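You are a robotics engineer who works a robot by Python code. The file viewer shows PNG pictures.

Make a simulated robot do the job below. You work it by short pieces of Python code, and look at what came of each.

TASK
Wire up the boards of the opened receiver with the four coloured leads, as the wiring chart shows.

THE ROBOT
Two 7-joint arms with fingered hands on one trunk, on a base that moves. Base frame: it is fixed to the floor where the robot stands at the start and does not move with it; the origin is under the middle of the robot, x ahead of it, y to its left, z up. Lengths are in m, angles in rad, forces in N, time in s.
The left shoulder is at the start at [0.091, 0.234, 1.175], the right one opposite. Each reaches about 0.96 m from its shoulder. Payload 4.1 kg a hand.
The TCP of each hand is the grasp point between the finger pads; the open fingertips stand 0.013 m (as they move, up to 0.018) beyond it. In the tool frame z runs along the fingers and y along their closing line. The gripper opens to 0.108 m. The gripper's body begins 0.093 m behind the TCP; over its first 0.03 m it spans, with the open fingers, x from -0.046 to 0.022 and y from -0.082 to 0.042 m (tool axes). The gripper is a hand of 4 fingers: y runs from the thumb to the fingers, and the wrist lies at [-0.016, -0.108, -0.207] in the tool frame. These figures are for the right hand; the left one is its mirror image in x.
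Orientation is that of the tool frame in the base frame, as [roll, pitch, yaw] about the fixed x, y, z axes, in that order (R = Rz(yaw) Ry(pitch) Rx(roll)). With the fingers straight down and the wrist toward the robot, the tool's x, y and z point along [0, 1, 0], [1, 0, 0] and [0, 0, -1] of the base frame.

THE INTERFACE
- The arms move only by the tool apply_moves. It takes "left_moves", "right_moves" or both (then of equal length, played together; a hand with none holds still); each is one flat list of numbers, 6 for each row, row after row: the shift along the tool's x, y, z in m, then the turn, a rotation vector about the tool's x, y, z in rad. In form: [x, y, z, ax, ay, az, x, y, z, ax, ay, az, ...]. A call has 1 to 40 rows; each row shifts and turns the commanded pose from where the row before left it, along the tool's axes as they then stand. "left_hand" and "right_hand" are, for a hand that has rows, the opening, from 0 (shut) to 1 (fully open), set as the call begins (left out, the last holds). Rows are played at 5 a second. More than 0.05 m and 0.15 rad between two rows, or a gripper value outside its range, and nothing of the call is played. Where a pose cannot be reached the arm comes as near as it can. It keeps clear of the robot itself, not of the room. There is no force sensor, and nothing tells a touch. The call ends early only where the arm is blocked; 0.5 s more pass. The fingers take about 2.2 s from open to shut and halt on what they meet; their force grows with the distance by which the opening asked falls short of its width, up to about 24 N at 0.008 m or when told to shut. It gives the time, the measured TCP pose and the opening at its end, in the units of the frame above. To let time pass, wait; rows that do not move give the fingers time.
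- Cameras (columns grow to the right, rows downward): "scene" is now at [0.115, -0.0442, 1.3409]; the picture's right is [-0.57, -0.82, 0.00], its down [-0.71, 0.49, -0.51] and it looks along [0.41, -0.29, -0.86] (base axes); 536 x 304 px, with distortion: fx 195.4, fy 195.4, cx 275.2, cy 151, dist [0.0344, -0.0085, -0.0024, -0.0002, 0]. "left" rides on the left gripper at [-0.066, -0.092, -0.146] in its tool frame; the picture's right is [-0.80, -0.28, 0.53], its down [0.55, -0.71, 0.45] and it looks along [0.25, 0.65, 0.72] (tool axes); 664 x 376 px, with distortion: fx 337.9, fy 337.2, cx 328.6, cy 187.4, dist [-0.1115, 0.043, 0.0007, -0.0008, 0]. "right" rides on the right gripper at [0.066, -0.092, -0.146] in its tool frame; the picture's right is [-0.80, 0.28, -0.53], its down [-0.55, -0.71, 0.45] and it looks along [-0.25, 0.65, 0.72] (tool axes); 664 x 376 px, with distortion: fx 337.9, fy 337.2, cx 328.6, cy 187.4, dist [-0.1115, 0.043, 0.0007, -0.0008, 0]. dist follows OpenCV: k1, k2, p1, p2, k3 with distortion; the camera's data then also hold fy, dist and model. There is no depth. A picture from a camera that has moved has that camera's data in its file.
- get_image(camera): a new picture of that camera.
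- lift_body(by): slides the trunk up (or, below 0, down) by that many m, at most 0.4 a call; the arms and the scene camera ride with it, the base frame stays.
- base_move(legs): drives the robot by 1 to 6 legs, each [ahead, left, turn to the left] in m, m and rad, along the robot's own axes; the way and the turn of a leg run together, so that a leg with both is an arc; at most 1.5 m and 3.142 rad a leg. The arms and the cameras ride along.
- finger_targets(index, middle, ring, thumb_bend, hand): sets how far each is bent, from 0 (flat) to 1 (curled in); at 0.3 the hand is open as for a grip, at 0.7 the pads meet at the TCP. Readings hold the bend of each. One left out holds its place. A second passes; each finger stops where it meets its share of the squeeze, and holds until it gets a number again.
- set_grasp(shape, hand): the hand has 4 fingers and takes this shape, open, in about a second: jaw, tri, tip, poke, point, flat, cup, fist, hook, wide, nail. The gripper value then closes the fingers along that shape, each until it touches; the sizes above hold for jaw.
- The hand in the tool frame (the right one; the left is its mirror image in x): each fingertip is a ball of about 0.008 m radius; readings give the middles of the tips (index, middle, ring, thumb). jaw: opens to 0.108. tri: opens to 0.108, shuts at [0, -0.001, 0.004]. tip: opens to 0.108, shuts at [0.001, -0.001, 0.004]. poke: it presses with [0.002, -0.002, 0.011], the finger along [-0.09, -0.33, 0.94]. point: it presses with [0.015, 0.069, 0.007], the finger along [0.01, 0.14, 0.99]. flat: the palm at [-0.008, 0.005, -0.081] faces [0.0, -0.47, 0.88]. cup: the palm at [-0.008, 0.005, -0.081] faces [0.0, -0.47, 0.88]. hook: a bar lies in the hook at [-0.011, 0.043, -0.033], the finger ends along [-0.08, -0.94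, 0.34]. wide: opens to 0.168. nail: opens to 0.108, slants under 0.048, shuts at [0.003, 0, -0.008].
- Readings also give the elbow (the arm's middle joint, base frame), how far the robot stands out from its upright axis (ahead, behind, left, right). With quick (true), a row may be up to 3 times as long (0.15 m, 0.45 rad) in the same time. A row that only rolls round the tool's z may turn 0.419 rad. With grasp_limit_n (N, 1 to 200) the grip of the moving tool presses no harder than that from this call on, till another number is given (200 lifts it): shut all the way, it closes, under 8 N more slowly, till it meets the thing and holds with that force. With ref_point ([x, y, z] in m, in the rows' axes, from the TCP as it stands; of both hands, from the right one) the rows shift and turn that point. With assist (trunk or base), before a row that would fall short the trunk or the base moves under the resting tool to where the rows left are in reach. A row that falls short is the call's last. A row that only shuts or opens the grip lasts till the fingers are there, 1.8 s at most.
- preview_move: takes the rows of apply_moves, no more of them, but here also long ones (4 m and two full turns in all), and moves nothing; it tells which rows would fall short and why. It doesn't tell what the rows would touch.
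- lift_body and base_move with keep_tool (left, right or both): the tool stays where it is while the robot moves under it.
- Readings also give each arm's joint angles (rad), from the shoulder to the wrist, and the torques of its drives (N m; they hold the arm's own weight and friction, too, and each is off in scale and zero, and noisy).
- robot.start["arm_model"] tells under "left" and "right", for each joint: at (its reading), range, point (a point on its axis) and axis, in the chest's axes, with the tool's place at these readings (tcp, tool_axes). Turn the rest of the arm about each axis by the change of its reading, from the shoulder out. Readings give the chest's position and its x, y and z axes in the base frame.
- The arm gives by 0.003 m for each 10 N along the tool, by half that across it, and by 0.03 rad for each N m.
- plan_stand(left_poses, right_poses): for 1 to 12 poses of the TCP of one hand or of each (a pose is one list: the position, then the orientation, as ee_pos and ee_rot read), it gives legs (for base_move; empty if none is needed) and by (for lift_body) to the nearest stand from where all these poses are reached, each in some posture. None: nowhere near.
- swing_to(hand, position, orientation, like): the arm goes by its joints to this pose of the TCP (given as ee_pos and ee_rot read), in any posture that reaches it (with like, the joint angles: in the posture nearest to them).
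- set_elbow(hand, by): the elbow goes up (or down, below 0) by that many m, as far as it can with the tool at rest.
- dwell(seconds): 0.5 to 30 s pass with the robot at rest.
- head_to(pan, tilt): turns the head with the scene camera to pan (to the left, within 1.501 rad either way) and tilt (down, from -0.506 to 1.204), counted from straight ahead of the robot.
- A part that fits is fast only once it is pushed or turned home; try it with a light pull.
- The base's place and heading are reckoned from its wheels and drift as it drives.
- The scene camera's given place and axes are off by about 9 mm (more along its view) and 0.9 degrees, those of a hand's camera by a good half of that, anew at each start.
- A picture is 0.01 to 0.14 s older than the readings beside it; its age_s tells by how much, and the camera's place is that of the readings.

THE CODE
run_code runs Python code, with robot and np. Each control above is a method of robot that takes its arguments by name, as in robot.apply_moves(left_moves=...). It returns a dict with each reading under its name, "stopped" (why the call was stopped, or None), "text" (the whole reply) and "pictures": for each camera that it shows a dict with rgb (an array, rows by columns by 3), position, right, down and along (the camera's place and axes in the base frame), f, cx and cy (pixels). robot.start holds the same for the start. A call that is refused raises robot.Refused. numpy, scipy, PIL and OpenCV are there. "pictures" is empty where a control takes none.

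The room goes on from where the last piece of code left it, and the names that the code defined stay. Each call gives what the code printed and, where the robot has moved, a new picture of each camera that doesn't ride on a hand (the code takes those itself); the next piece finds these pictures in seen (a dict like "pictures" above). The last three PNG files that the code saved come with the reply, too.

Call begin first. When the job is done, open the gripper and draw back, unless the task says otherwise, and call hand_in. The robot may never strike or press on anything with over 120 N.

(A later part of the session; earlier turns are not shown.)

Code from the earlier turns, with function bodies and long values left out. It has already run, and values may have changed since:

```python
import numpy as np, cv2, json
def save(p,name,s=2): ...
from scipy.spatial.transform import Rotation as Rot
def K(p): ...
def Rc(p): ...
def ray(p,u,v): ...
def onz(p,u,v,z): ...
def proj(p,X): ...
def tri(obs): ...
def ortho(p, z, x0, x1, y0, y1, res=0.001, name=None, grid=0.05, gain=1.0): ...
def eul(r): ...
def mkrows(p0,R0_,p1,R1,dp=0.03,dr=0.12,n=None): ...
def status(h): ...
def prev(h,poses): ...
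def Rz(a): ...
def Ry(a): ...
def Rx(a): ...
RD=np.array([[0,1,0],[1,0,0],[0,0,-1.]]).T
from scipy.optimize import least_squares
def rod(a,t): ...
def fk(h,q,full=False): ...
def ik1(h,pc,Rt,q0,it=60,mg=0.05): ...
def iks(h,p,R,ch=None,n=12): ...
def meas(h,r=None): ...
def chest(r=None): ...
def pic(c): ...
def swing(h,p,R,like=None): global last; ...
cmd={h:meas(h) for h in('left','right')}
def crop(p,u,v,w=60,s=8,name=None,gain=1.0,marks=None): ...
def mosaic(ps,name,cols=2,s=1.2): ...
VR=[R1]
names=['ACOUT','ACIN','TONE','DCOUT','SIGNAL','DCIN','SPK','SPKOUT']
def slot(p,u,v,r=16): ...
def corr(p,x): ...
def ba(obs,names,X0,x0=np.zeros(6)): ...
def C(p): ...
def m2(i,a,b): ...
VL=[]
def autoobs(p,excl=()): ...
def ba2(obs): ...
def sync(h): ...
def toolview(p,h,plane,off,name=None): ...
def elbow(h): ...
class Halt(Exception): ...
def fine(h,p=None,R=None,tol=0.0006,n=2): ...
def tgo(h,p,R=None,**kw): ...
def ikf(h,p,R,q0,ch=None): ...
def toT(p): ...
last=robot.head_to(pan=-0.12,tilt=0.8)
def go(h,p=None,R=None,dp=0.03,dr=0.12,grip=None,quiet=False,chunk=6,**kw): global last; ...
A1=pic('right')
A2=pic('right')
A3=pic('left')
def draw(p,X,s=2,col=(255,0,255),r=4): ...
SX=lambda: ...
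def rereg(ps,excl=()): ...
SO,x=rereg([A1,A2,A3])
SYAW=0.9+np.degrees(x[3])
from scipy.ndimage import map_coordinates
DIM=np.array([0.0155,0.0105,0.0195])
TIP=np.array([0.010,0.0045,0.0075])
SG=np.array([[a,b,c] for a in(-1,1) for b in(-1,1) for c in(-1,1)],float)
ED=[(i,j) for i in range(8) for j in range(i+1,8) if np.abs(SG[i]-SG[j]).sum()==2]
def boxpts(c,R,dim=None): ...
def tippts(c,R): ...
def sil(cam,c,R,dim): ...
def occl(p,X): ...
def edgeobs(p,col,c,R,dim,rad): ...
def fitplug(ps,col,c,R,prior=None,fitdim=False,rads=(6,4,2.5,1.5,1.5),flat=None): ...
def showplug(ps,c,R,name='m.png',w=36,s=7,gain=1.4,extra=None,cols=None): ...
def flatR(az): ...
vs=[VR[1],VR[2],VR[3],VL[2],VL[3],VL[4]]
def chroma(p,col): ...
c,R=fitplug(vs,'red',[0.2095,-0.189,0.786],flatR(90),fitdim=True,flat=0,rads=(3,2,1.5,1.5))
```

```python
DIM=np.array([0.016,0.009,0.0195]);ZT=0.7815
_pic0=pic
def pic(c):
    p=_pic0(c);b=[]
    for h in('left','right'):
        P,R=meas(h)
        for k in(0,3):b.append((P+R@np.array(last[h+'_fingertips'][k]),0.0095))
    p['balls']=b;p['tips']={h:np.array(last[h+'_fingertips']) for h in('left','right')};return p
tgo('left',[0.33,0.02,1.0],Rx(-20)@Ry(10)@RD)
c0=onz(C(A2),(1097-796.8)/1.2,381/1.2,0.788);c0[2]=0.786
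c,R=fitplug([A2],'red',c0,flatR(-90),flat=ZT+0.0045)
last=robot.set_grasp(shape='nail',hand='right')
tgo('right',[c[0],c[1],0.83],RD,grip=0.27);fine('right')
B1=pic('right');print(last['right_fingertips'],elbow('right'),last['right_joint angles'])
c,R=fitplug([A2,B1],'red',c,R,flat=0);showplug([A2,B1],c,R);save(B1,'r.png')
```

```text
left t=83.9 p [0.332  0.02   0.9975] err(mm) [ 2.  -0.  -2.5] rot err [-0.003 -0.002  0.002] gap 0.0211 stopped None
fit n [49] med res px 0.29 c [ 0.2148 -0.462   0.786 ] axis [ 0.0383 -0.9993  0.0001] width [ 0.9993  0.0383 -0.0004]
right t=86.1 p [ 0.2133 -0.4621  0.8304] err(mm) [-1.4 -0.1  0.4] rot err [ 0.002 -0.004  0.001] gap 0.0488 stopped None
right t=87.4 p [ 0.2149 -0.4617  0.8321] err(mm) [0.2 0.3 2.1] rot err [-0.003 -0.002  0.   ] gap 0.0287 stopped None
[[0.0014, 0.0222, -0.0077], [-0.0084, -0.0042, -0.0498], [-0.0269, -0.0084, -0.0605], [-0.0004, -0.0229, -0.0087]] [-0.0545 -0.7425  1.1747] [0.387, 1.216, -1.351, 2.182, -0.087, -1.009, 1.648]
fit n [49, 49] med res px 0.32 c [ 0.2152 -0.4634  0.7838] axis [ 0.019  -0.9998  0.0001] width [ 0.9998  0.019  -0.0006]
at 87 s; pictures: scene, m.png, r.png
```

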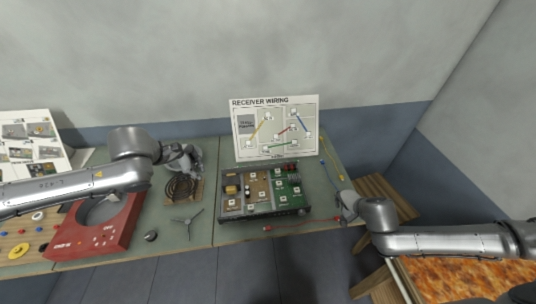

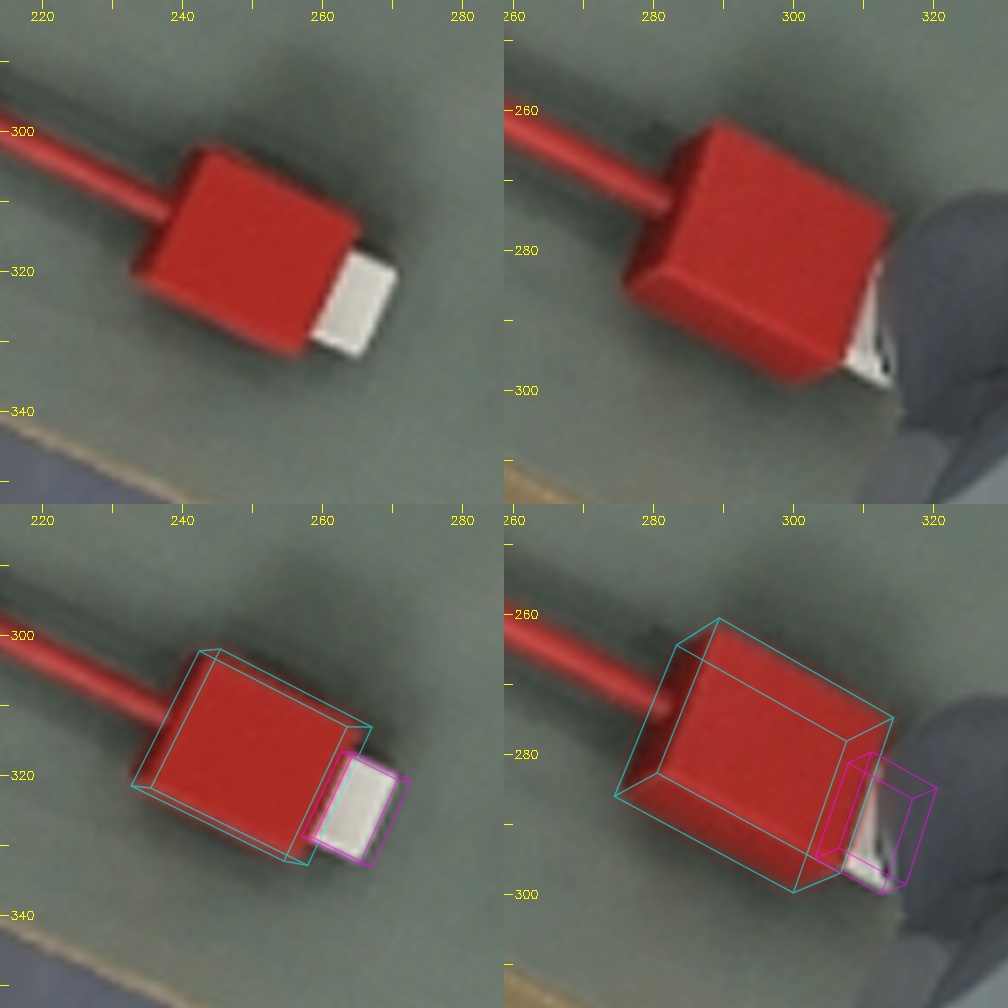

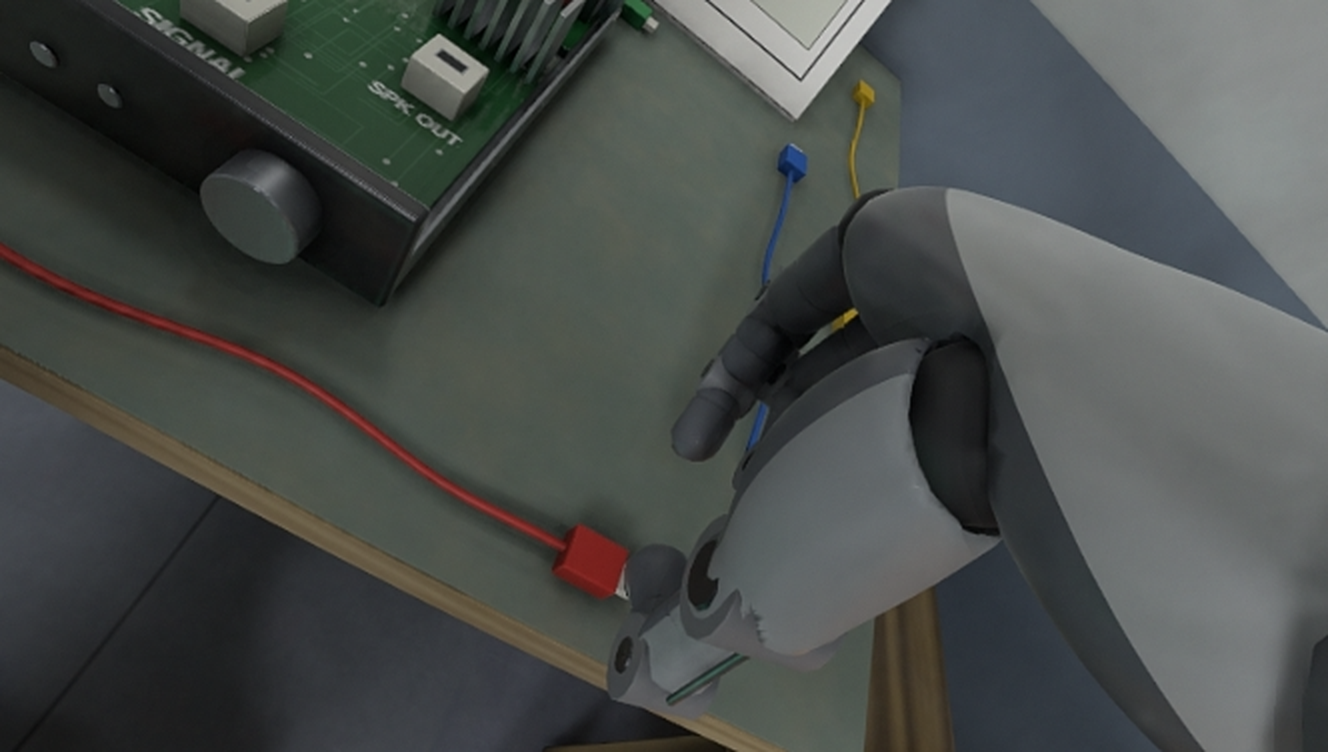

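```python
ZT=0.780
go('right',[c[0],c[1]-0.001,0.795],RD,dp=0.012)
for z in(0.787,0.784,0.782):
    go('right',[c[0],c[1]-0.001,z],RD,dp=0.004);print(last['right_fingertips'][0],last['right_fingertips'][3],last['right_joint torques'])
B2=pic('right');save(B2,'r.png')
```

```text
right t=88.4 p [ 0.2169 -0.4631  0.7958] err(mm) [1.7 1.3 0.8] rot err [-0.003 -0.002  0.   ] gap 0.0287 stopped None
right t=89.2 p [ 0.217  -0.463   0.7879] err(mm) [1.8 1.3 0.9] rot err [-0.003 -0.002  0.   ] gap 0.0287 stopped None
[0.0014, 0.0222, -0.0077] [-0.0004, -0.0229, -0.0087] [6.5, 21.16, 9.24, 6.37, -1.23, -0.19, 0.0]
right t=89.7 p [ 0.2175 -0.4648  0.7854] err(mm) [ 2.3 -0.4  1.4] rot err [-0.003 -0.002  0.   ] gap 0.0287 stopped None
[0.0014, 0.0222, -0.0077] [-0.0004, -0.0229, -0.0087] [6.27, 20.1, 9.05, 6.34, -1.23, -0.3, 0.0]
right t=90.2 p [ 0.2176 -0.4635  0.784 ] err(mm) [2.4 0.8 2. ] rot err [-0.003 -0.002  0.   ] gap 0.0287 stopped None
[0.0014, 0.0222, -0.0077] [-0.0004, -0.0229, -0.0087] [6.41, 19.83, 9.01, 6.18, -1.25, -0.2, -0.01]
at 90 s; pictures: scene, r.png
```

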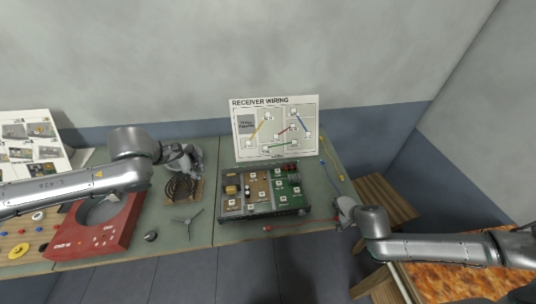

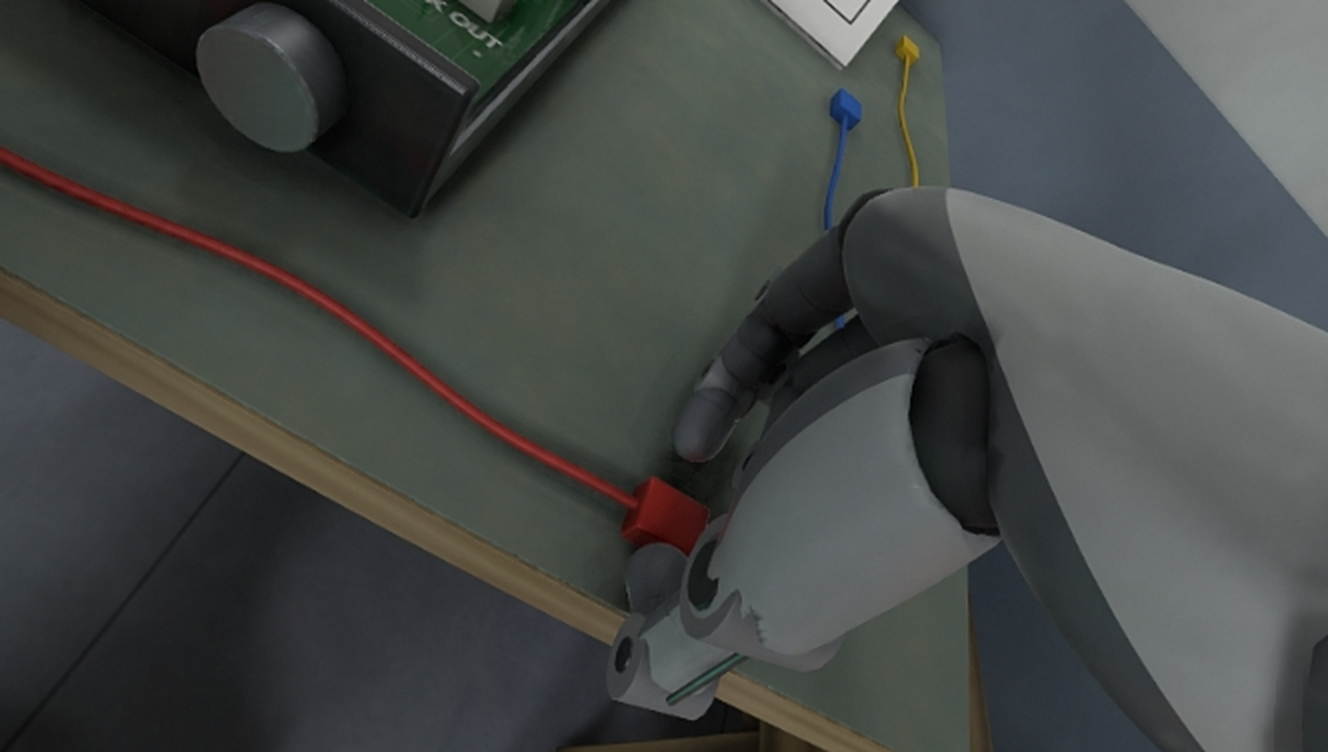

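```python
p=cmd['right'][0]+[-0.002,0,0]
for dz in(0.0015,0.003):
    go('right',p-[0,0,dz],RD);print(last['right_fingertips'][0],last['right_fingertips'][3],last['right_joint torques'])
go('right',grip=0.0,grasp_limit_n=5);print(last['right_fingertips'][0],last['right_fingertips'][3])
go('right',grip=0.0);print(last['right_fingertips'][0],last['right_fingertips'][3])
go('right',cmd['right'][0]+[0,0,0.04],dp=0.008);print(last['right_fingertips'][0],last['right_fingertips'][3])
B3=pic('right');save(B3,'r.png')
```

```text
right t=90.7 p [ 0.2154 -0.4626  0.7816] err(mm) [2.2 1.8 1.1] rot err [-0.003 -0.002  0.   ] gap 0.0287 stopped None
[0.0014, 0.0222, -0.0077] [-0.0004, -0.0229, -0.0087] [6.58, 19.72, 9.01, 6.1, -1.21, -0.19, -0.01]
right t=91.2 p [ 0.2153 -0.4633  0.7814] err(mm) [2.1 1.1 2.4] rot err [-0.003 -0.002  0.   ] gap 0.0288 stopped None
[0.0014, 0.0222, -0.0077] [-0.0004, -0.0229, -0.0087] [5.8, 19.44, 8.48, 6.02, -1.06, -0.15, -0.01]
right t=91.9 p [ 0.2154 -0.4631  0.7816] err(mm) [2.2 1.2 2.6] rot err [-0.003 -0.003  0.   ] gap 0.0144 stopped None
[0.0021, 0.0158, -0.0074] [0.0005, -0.015, -0.0089]
right t=92.6 p [ 0.2152 -0.4633  0.7814] err(mm) [2.  1.1 2.4] rot err [-0.003 -0.002  0.   ] gap 0.0123 stopped None
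[0.0026, 0.0134, -0.0075] [0.0007, -0.0133, -0.009]
right t=94.3 p [ 0.2161 -0.4634  0.8215] err(mm) [2.9 1.  2.5] rot err [-0.003 -0.002  0.   ] gap 0.0117 stopped None
[0.0026, 0.0134, -0.0075] [0.0009, -0.0132, -0.0084]
at 94 s; pictures: scene, r.png
```

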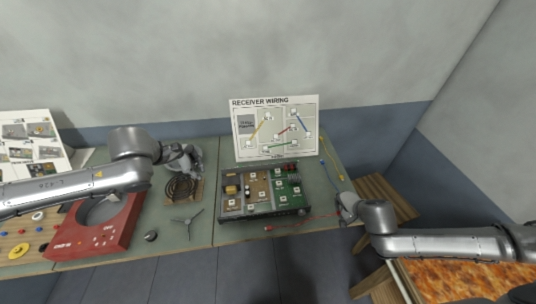

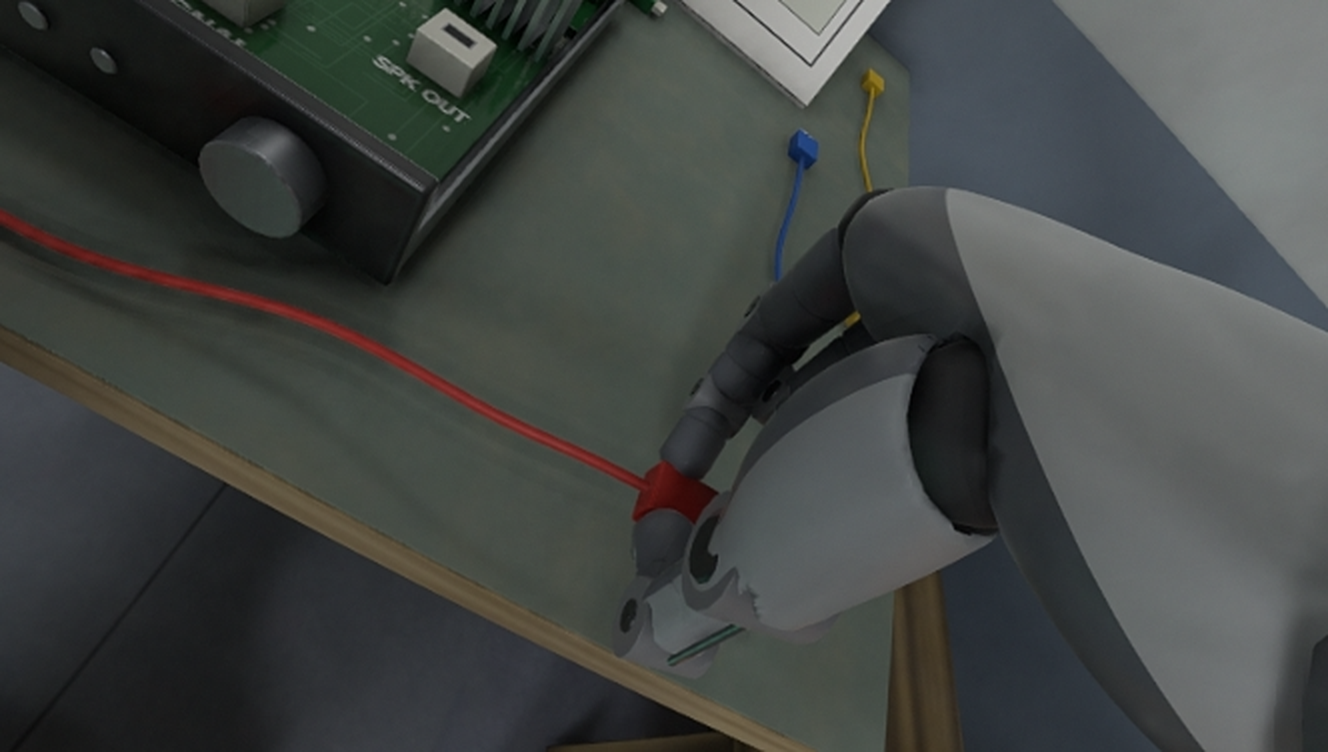

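```python
sync('right')
u,v=proj(C(B3),meas('right')[0])[0];crop(B3,u,v,45,8,'c.png',gain=1.8)
tgo('right',[0.22,-0.42,0.90],RD,dp=0.015)
tgo('right',[0.225,-0.36,0.97],Rx(15)@RD,dp=0.015)
tgo('left',[0.25,-0.06,0.95],Rz(-40)@Rx(-20)@RD);print(elbow('left'),last['left_joint angles'])
mosaic([pic('left'),pic('right')],'m.png',1,2)
```

```text
right t=96.0 p [ 0.2187 -0.4191  0.899 ] err(mm) [-1.3  0.9 -1. ] rot err [-0.003 -0.004 -0.003] gap 0.0116 stopped None
right t=98.5 p [ 0.2238 -0.3608  0.9709] err(mm) [-1.2 -0.8  0.9] rot err [ 0.001  0.003 -0.003] gap 0.0118 stopped None
left t=100.2 p [ 0.2507 -0.0606  0.9485] err(mm) [ 0.7 -0.6 -1.5] rot err [0.002 0.    0.002] gap 0.0211 stopped None
[0.0671 0.3716 1.212 ] [0.82, 1.093, -1.333, 2.248, 0.766, -0.653, 0.941]
at 100 s; pictures: scene, c.png, m.png
```

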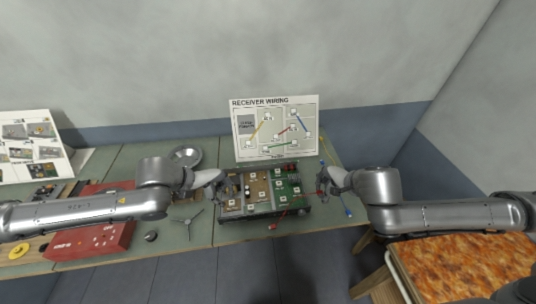

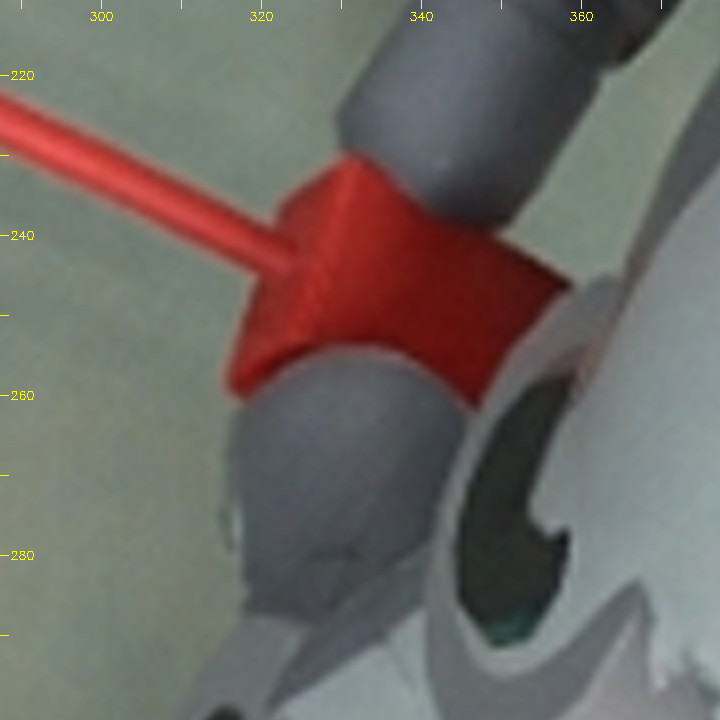

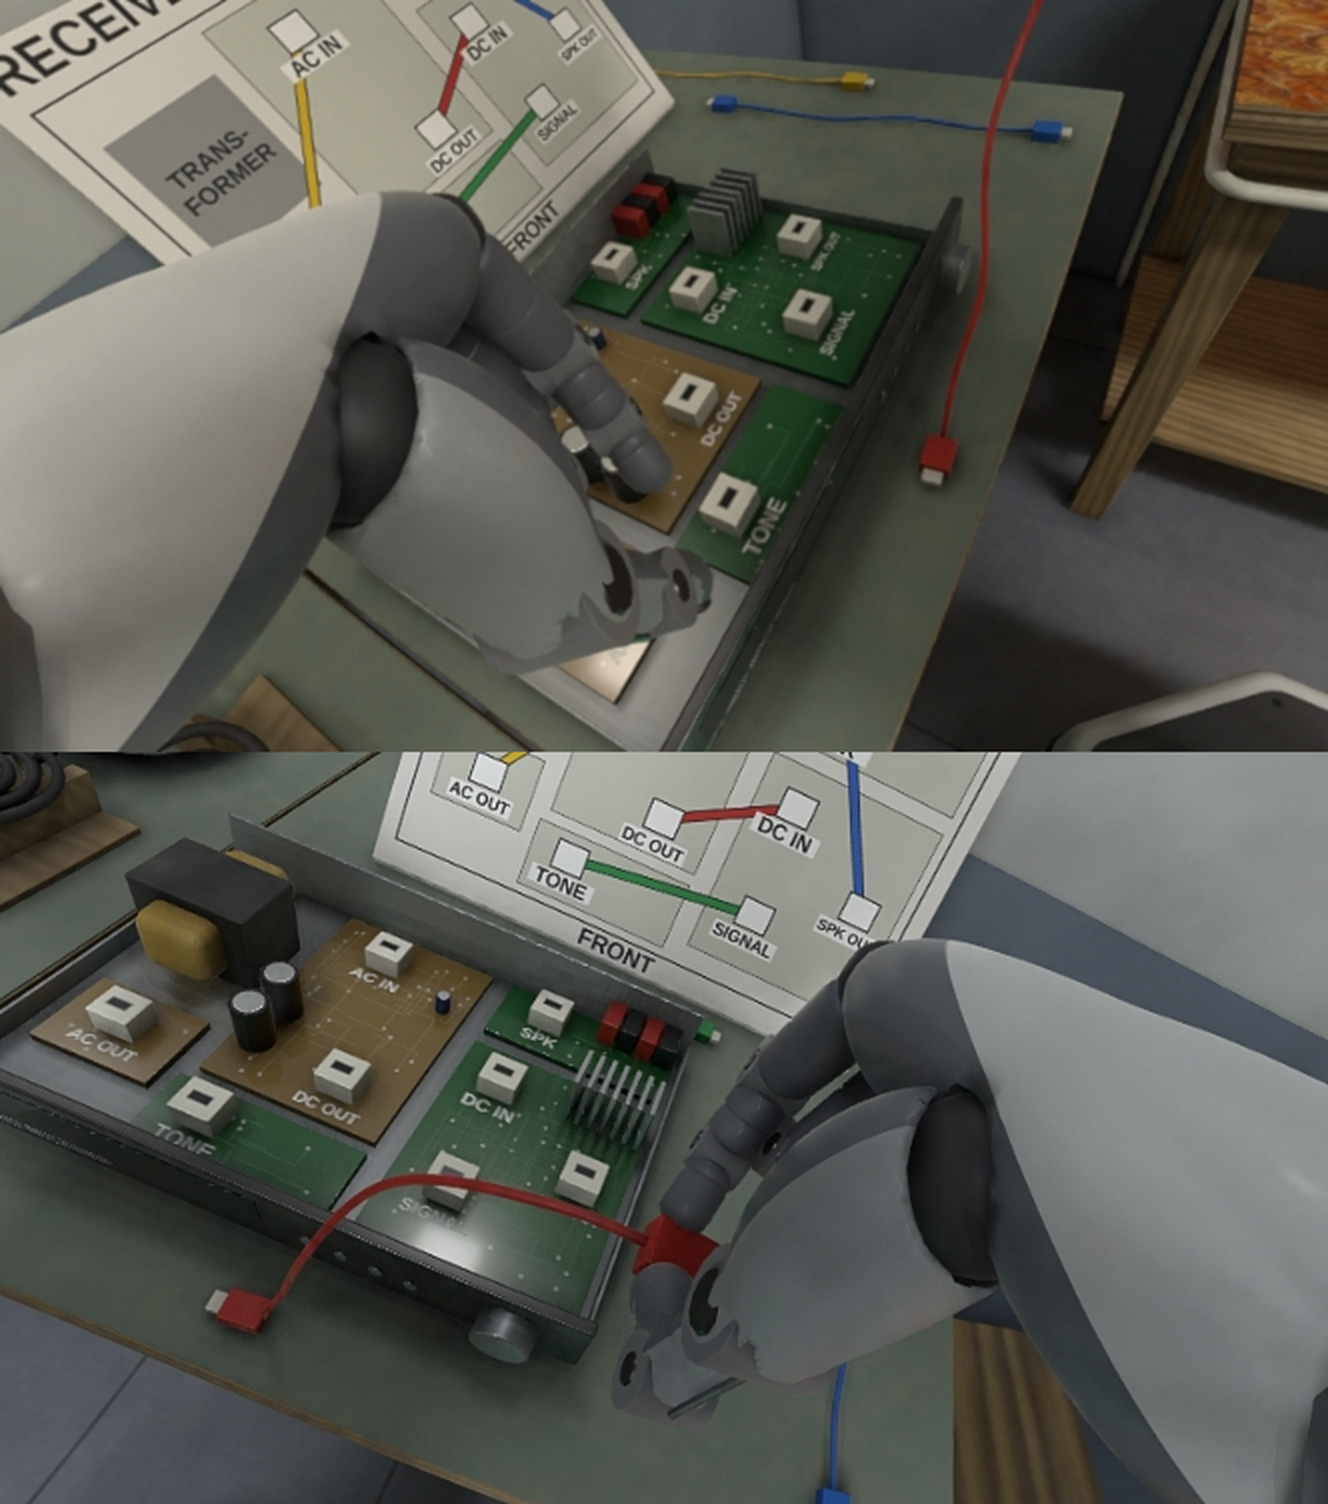

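```python
tgo('left',[0.25,-0.04,0.93],Rz(-10)@Rx(-28)@RD)
tgo('right',[0.24,-0.30,1.04],Rx(5)@RD,dp=0.012)
tgo('right',[0.27,-0.29,1.12],RD,dp=0.012);print(elbow('right'),last['right_joint angles'])
last=robot.dwell(seconds=2)
D1=pic('left');D2=pic('right');last=robot.dwell(seconds=0.7);D3=pic('left');D4=pic('right')
mosaic([D1,D2,D3,D4],'m.png')
```

```text
left t=101.9 p [ 0.2497 -0.0397  0.9305] err(mm) [-0.3  0.3  0.5] rot err [0.001 0.002 0.002] gap 0.0211 stopped None
right t=104.4 p [ 0.2377 -0.3122  1.0232] err(mm) [ -2.3 -12.2 -16.8] rot err [0.038 0.002 0.   ] gap 0.0108 stopped None
Traceback (most recent call last):
  File "code31", line 4, in <module>
    tgo('right',[0.27,-0.29,1.12],RD,dp=0.012);print(elbow('right'),last['right_joint angles'])
    ~~~^^^^^^^^^^^^^^^^^^^^^^^^^^^^^^^^^^^^^^^
  File "code20", line 30, in tgo
    if 'every row' not in t: raise Halt('NOT MOVED: '+t.split('\n')[0])
                             ^^^^^^^^^^^^^^^^^^^^^^^^^^^^^^^^^^^^^^^^^^
Halt: NOT MOVED: right hand would fall short: row 1, 2 (row 1: joint 3, 4 at its end (1 is at the shoulder); short by 0.033 m and 0.035 rad; another posture of the arm reaches the last pose; with assist the robot looks for a place from which the rows are in reach)
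at 104 s; pictures: scene
```

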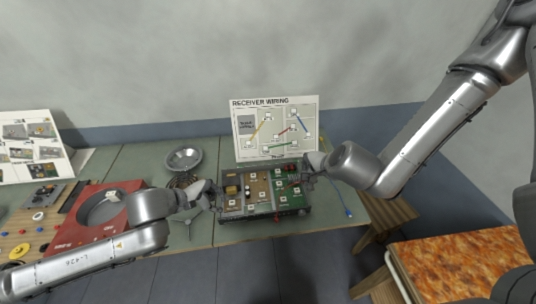

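```python
print(last['text'][-700:]);print(last['right_joint angles'],elbow('right'),last['left_joint angles'],elbow('left'))
sync('right')
for p,R in[([0.30,-0.31,1.05],RD),([0.36,-0.30,1.12],RD),([0.36,-0.30,1.12],Ry(15)@RD)]:
    print(ikf('right',p,R,last['right_joint angles']),prev('right',[(p,R)])['text'].split('\n')[0])
mosaic([pic('left'),pic('right')],'m.png')
```

```text
, -0.008]]
right_joint angles: [1.876, 0.956, -2.552, 2.517, 0.103, -1.033, 2.608]
right_joint torques: [12.92, 7.24, 7.09, 3.68, -0.96, -0.7, 0.0]
right_elbow: [0.3342, -0.5034, 1.4754]
right hand out of reach, approached as far as the arm can: row 1 (row 1: joint 3, 4 at its end (1 is at the shoulder); short by 0.009 m and 0.017 rad)
right joints allow a turn about the tool's z of: [0.0, -6.283]
trunk travel left (down, up): [-0.823, 0.117]
robot x, y, heading: [-0.1759, -0.2276, 0.318]
stands out: [0.542, 0.289, 0.614, 0.495]
chest position: [-0.1699, -0.2262, 1.3176]
chest axes: [[0.9505, 0.3108, -0.0033], [-0.3108, 0.9505, -0.0006], [0.0029, 0.0015, 1.0]]
head pan, tilt: [-0.119, 0.798]
[1.876, 0.956, -2.552, 2.517, 0.103, -1.033, 2.608] [ 0.1623 -0.582   1.4754] [0.424, 1.019, -1.082, 2.281, 0.3, -0.831, 1.473] [-0.0218  0.3771  1.1281]
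(0.0001, 0.09, array([ 1.46,  1.09, -1.81,  2.43,  0.57, -1.28,  1.94]), array([ 0.15, -0.64,  1.37])) every row is in reach
(0.0001, 0.22, array([ 1.69,  1.09, -1.82,  2.29,  0.83, -1.15,  1.82]), array([ 0.15, -0.62,  1.44])) every row is in reach
(0.0003, 0.37, array([ 1.86,  1.02, -1.91,  2.14,  1.29, -1.  ,  1.58]), array([ 0.15, -0.59,  1.49])) every row is in reach
at 106 s; pictures: scene, m.png
```

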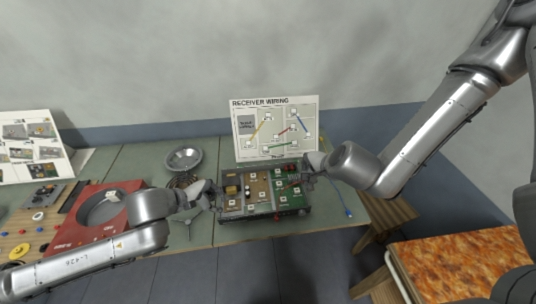

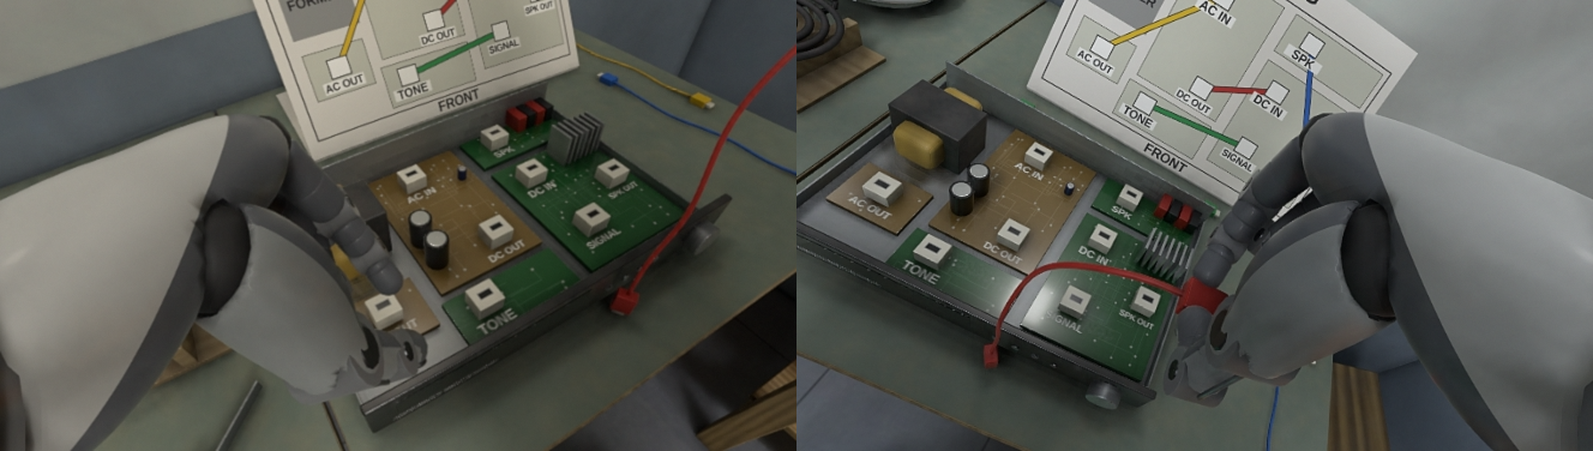

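```python
_go=go
def go(h,p=None,R=None,**kw):
    r=_go(h,p,R,**kw)
    if 'out of reach' in last['text']:
        sync(h);raise Halt([l for l in last['text'].split('\n') if 'out of reach' in l])
    return r
tgo('right',[0.235,-0.32,1.04],Ry(20)@RD,dp=0.012,dr=0.06)
tgo('right',[0.25,-0.32,1.12],Ry(25)@RD,dp=0.012,dr=0.06);print(elbow('right'),last['right_joint angles'])
tgo('right',[0.34,-0.29,1.14],Ry(25)@RD,dp=0.012,dr=0.06);print(elbow('right'),last['right_joint angles'])
tgo('left',[0.31,-0.08,0.93],Rz(-10)@Rx(-28)@RD)
last=robot.dwell(seconds=2)
D1=pic('left');D2=pic('right');last=robot.dwell(seconds=0.7);D3=pic('left');D4=pic('right')
mosaic([D1,D2,D3,D4],'m.png')
```

```text
right t=108.9 p [ 0.2329 -0.3215  1.0401] err(mm) [-2.1 -1.5  0.1] rot err [0.002 0.002 0.   ] gap 0.0105 stopped None
right t=111.4 p [ 0.2495 -0.3247  1.1194] err(mm) [-0.5 -4.7 -0.6] rot err [-0.001 -0.004 -0.003] gap 0.0104 stopped None
[ 0.1064 -0.5746  1.573 ] [2.201, 1.042, -2.29, 2.4, 1.445, -0.768, 1.656]
right t=114.3 p [ 0.3389 -0.2925  1.1398] err(mm) [-1.1 -2.5 -0.2] rot err [ 0.008 -0.002 -0.003] gap 0.0109 stopped None
[ 0.1421 -0.5407  1.5535] [2.114, 0.932, -2.119, 2.08, 1.714, -0.846, 1.391]
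left t=115.4 p [ 0.31   -0.0801  0.9307] err(mm) [ 0.  -0.1  0.7] rot err [0.001 0.004 0.001] gap 0.0211 stopped None
at 118 s; pictures: scene, m.png
```

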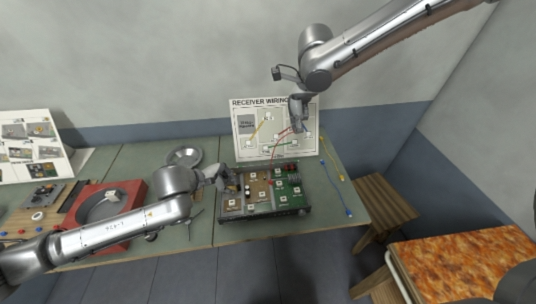

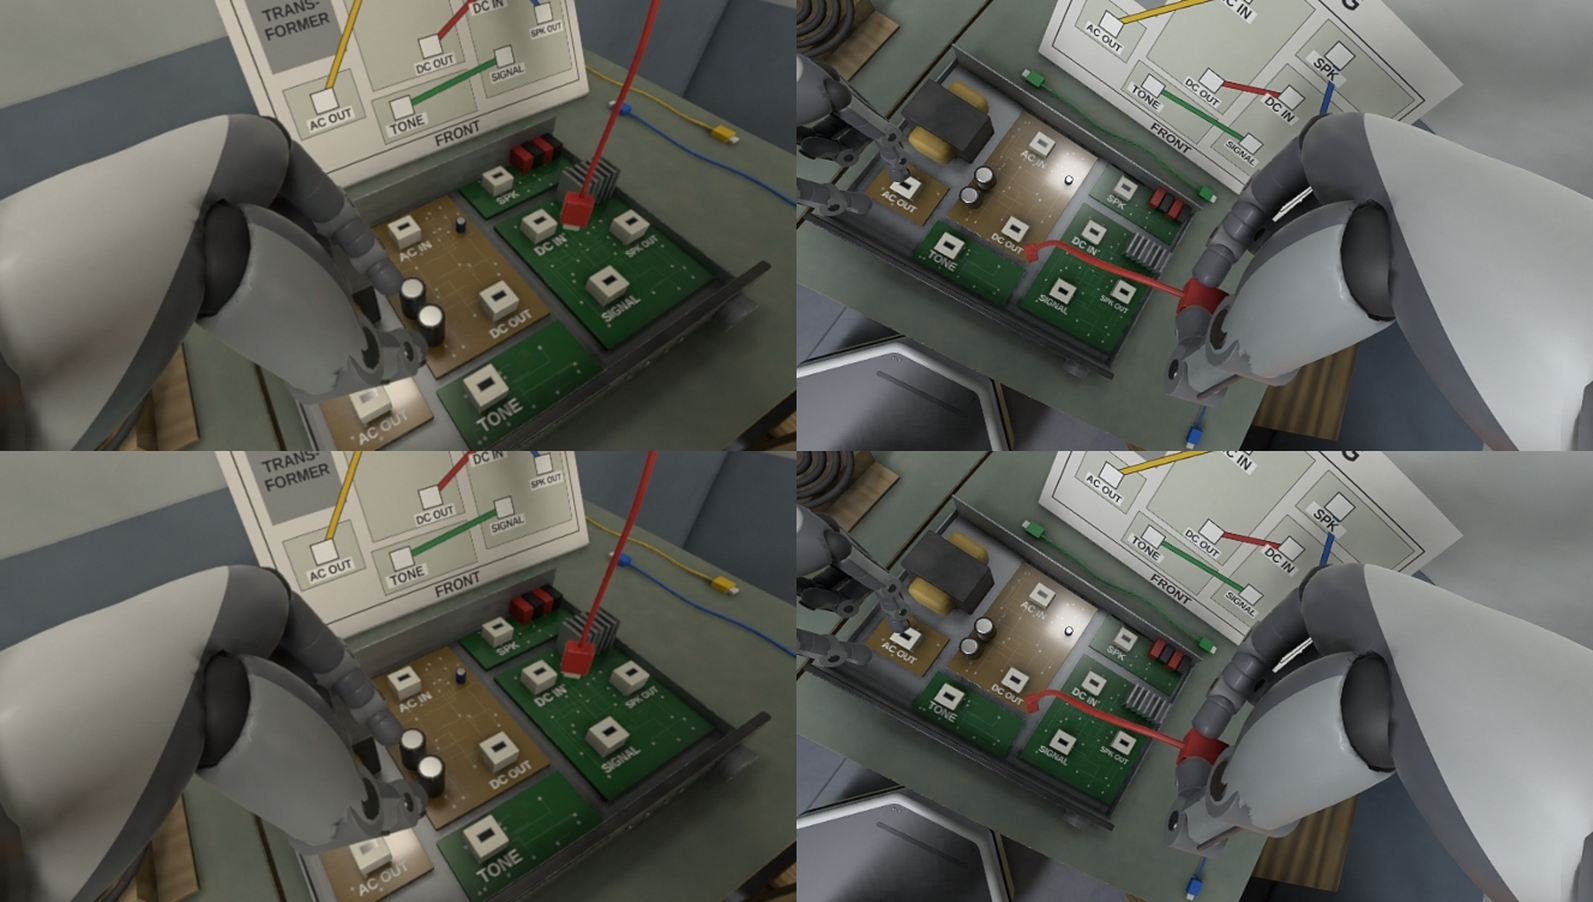

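```python
def downR(yaw,ax=(0,0,-1)):
    z=np.array(ax,float);z/=np.linalg.norm(z);y=Rz(yaw)@[1,0,0];y=y-z*(y@z);y/=np.linalg.norm(y);return np.stack([np.cross(y,z),y,z],1)
c0,e=tri([(C(D3),577/1.2,(660-451.2)/1.2),(C(D4),(1032-796.8)/1.2,(704-451.2)/1.2)]);print(c0,e)
res=[]
for yaw in(0,45,90,135):
    res.append(fitplug([D3,D4],'red',c0,downR(yaw),rads=(4,3,2,1.5,1.5)))
showplug([D3,D4],*res[1],w=26,s=8,gain=1.6)
```

```text
[ 0.3295 -0.2127  0.906 ] [0.0003, 0.0003]
fit n [47, 39] med res px 0.58 c [ 0.3265 -0.209   0.9112] axis [-0.2767  0.2917 -0.9156] width [0.2357 0.9443 0.2296]
fit n [47, 32] med res px 0.89 c [ 0.3279 -0.2097  0.9093] axis [ 0.2003  0.1913 -0.9609] width [-0.9559  0.2532 -0.1488]
fit n [48, 38] med res px 0.57 c [ 0.3287 -0.211   0.9086] axis [-0.2112  0.3054 -0.9285] width [-0.9657 -0.2117  0.15  ]
fit n [48, 38] med res px 0.47 c [ 0.3271 -0.2101  0.91  ] axis [-0.2542  0.1889 -0.9485] width [-0.5573 -0.8302 -0.016 ]
at 118 s; pictures: m.png
```

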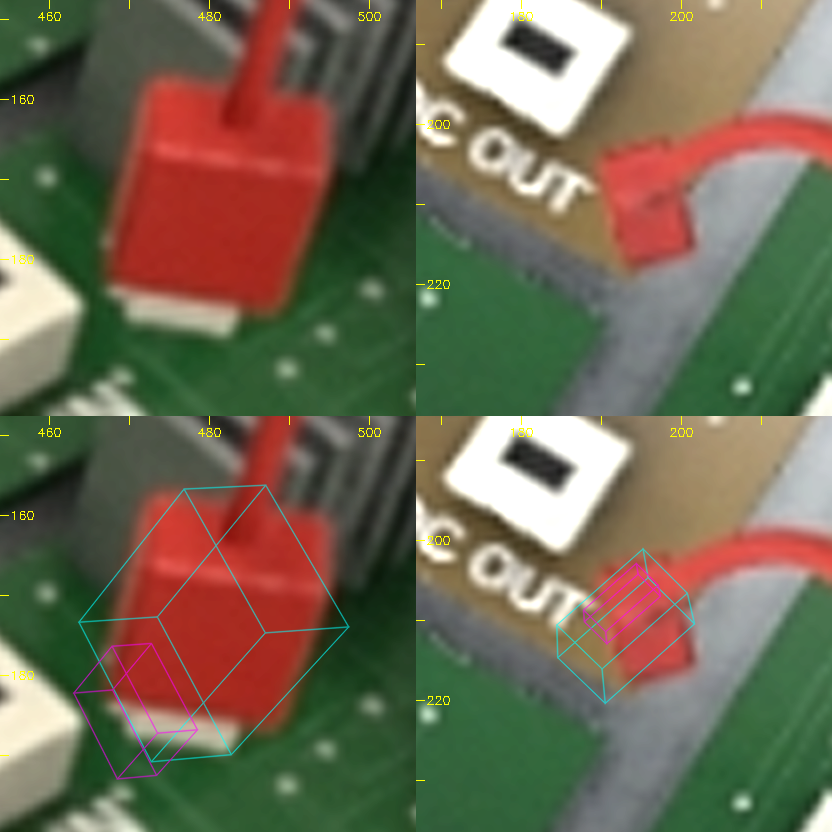

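```python
DIM=np.array([0.016,0.0105,0.0195])
c,R=fitplug([D1,D3,D4],'red',*res[3],rads=(3,2,1.5,1.5),fitdim=True)
def fwd(R):
    return R@Rz(180) if R[0,1]<0 else R
R=fwd(R)
SGN={'left':-1,'right':1}
TIPM=np.array([0,0,0.0035])
def pinchpose(h,c,R,tilt=28,up=0.002):
    Rt=R@Ry(SGN[h]*tilt);return c-R[:,2]*up-Rt@TIPM,Rt
p,Rt=pinchpose('left',c,R);print(p,Rt,ikf('left',p,Rt,last['left_joint angles']))
tgo('left',p+0.05*R[:,0]+[0,0,0.01],Rt,grip=0.35);print(elbow('left'),last['left_joint angles'])
last=robot.dwell(seconds=1)
D5=pic('left');D6=pic('right')
c,R=fitplug([D3,D5,D6],'red',c,R,rads=(3,2,1.5,1.5),fitdim=True);showplug([D3,D5,D6],c,R,w=30,s=7);mosaic([D5,D6],'m2.png')
```

```text
fit n [48, 48, 41] med res px 0.50 c [ 0.3274 -0.2097  0.9093] axis [-0.0597  0.1822 -0.9814] width [-0.5204 -0.8447 -0.1252] dim [0.0148 0.0129 0.019 ]
[ 0.3286 -0.2093  0.9145] [[ 0.4314  0.8519 -0.297 ]
 [ 0.8314 -0.5032 -0.2357]
 [-0.3502 -0.1453 -0.9253]] (0.0, 0.67, array([ 0.95,  0.6 , -1.31,  1.84,  0.81, -0.92,  1.11]), array([0.16, 0.22, 1.15]))
left t=121.7 p [ 0.3571 -0.1685  0.9297] err(mm) [ 2.5 -1.5 -1.1] rot err [-0.002  0.004 -0.002] gap 0.0371 stopped None
[0.1628 0.2466 1.181 ] [1.004, 0.7, -1.314, 1.845, 0.934, -0.852, 1.038]
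fit n [49, 37, 24] med res px 0.47 c [ 0.3292 -0.2123  0.9068] axis [-0.0641  0.0892 -0.994 ] width [0.6254 0.7797 0.0296] dim [0.0162 0.0113 0.0206]
at 123 s; pictures: scene, m.png, m2.png
```

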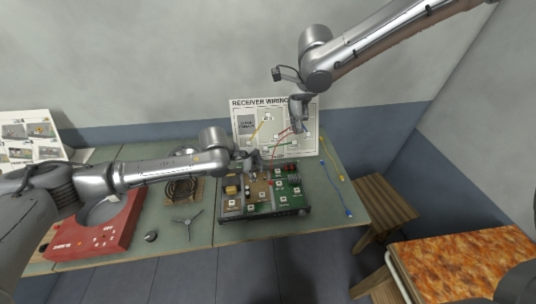

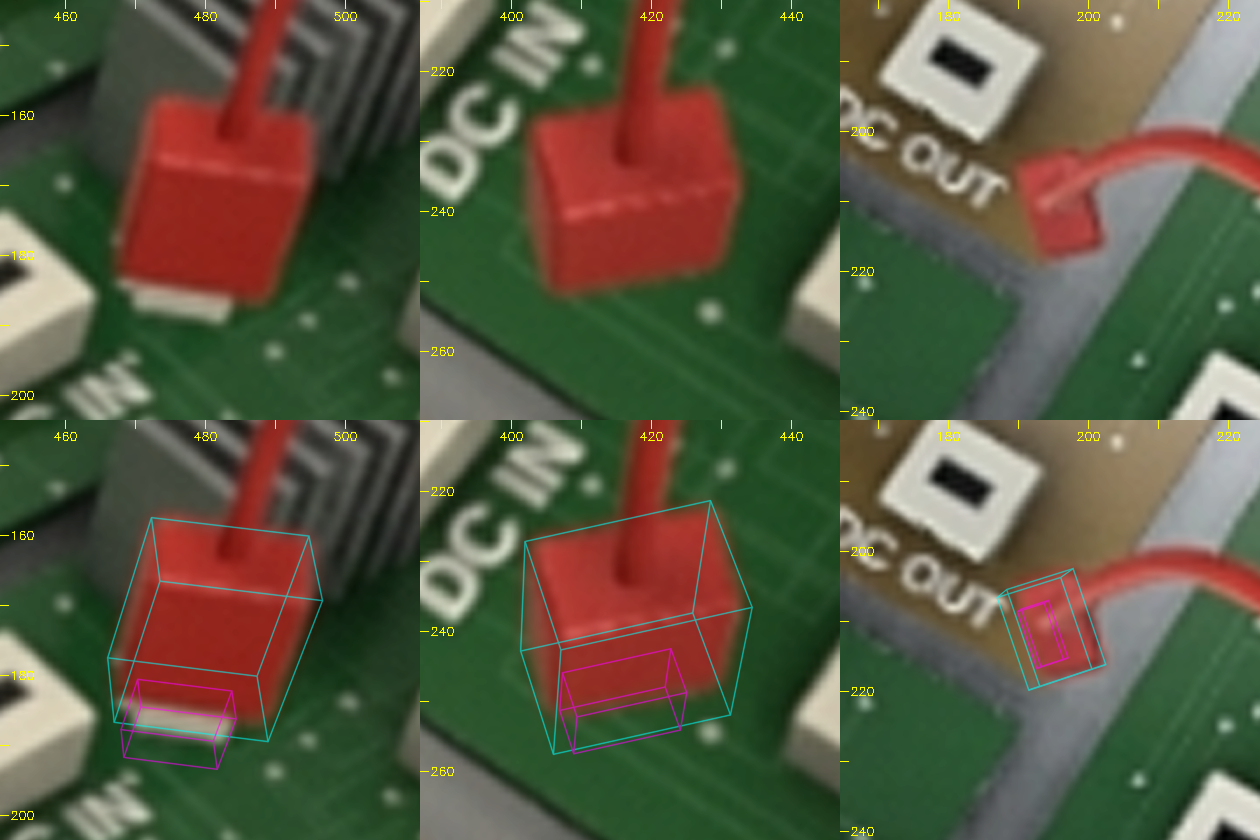

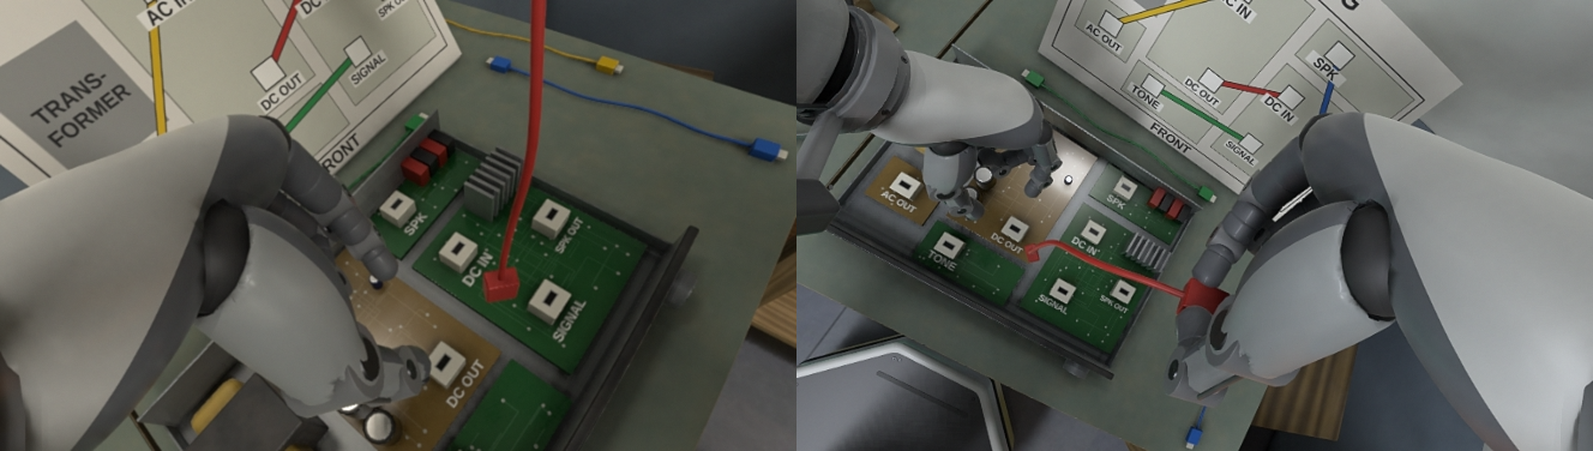

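```python
def fitpts(obs,c,R,fitdim=False,prior=None):
    # obs: (pic, local sign vector or local point, u, v)
    def f(x):
        cc=c+x[:3];RR=Rot.from_rotvec(x[3:6]).as_matrix()@R;d=DIM+x[6:9]
        r=[(proj(C(p),cc+RR@(np.array(L)*d/2))[0]-[u,v])/0.6 for p,L,u,v in obs]
        return np.r_[np.ravel(r),x[6:9]/(0.01 if fitdim else 1e-6),x[:3]/0.05,x[3:6]/1.0,prior(cc,RR) if prior else []]
    s=least_squares(f,np.zeros(9),loss='soft_l1',x_scale=[1e-3]*3+[0.05]*3+[1e-3]*3)
    c=c+s.x[:3];R=Rot.from_rotvec(s.x[3:6]).as_matrix()@R
    print('res',np.round(s.fun[:2*len(obs)]*0.6,1),'\nc',c,'axis',R[:,2],'width',R[:,0],'dim',DIM+s.x[6:9]);return c,R
o=[(D5,(1,1,-1),402.9,227.1),(D5,(-1,1,-1),429.3,222.4),(D5,(-1,-1,-1),432.9,236),(D5,(1,-1,-1),407.9,240.7),(D5,(1,-1,1),406,252.3),(D5,(-1,-1,1),430.3,247.9),
(D3,(1,1,-1),472.9,157.6),(D3,(-1,1,-1),495.6,160.7),(D3,(-1,-1,-1),495.1,169.4),(D3,(1,-1,-1),471.4,166),(D3,(1,-1,1),467.3,183.7),(D3,(-1,-1,1),489.4,187)]
c,R=fitpts(o,c,R,fitdim=True);showplug([D3,D5,D6],c,R,w=30,s=7)
```

```text
res [ 0.  -0.1 -0.   0.   0.1  0.2 -1.8  0.  -0.3 -0.2  0.3  0.1  0.1  0.2
 -0.4 -0.   0.4 -0.2  1.4  0.1  0.3  0.1 -0.3 -0.1] 
c [ 0.3298 -0.2135  0.9067] axis [-0.0171 -0.0079 -0.9998] width [ 0.6793  0.7337 -0.0174] dim [0.0155 0.0088 0.0187]
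at 123 s; pictures: m.png
```

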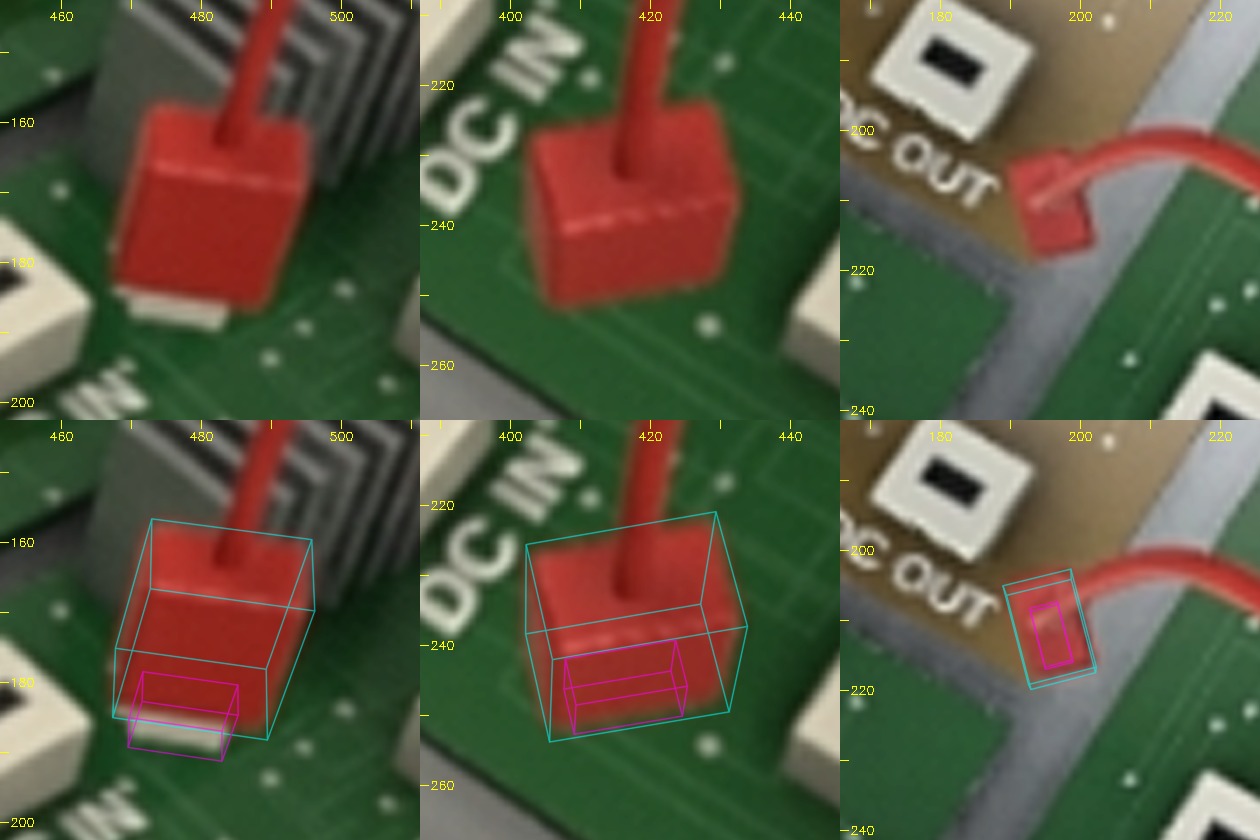

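```python
DIM=np.array([0.0158,0.0095,0.0192])
p,Rt=pinchpose('left',c,R)
sync('left');tgo('left',p+0.035*R[:,0],Rt,dp=0.015,dr=0.08);sync('left');go('left',p,Rt,dp=0.01);fine('left')
D7=pic('left');D8=pic('right');print(last['left_fingertips'])
showplug([D7,D8],c,R,w=45,s=6)
```

```text
left t=126.2 p [ 0.3526 -0.185   0.9128] err(mm) [-2.2  1.5  1.6] rot err [-0.001 -0.001  0.008] gap 0.0371 stopped None
left t=127.5 p [ 0.3295 -0.2128  0.9111] err(mm) [-1.6 -0.6 -0.7] rot err [ 0.001 -0.003 -0.002] gap 0.0371 stopped None
left t=128.9 p [ 0.3314 -0.2122  0.9127] err(mm) [0.4 0.  0.9] rot err [ 0.001  0.001 -0.004] gap 0.0371 stopped None
[[-0.0007, 0.0257, 0.0038], [0.0089, -0.0038, -0.0511], [0.0274, -0.0076, -0.0595], [0.0022, -0.0266, 0.003]]
at 129 s; pictures: scene, m.png
```

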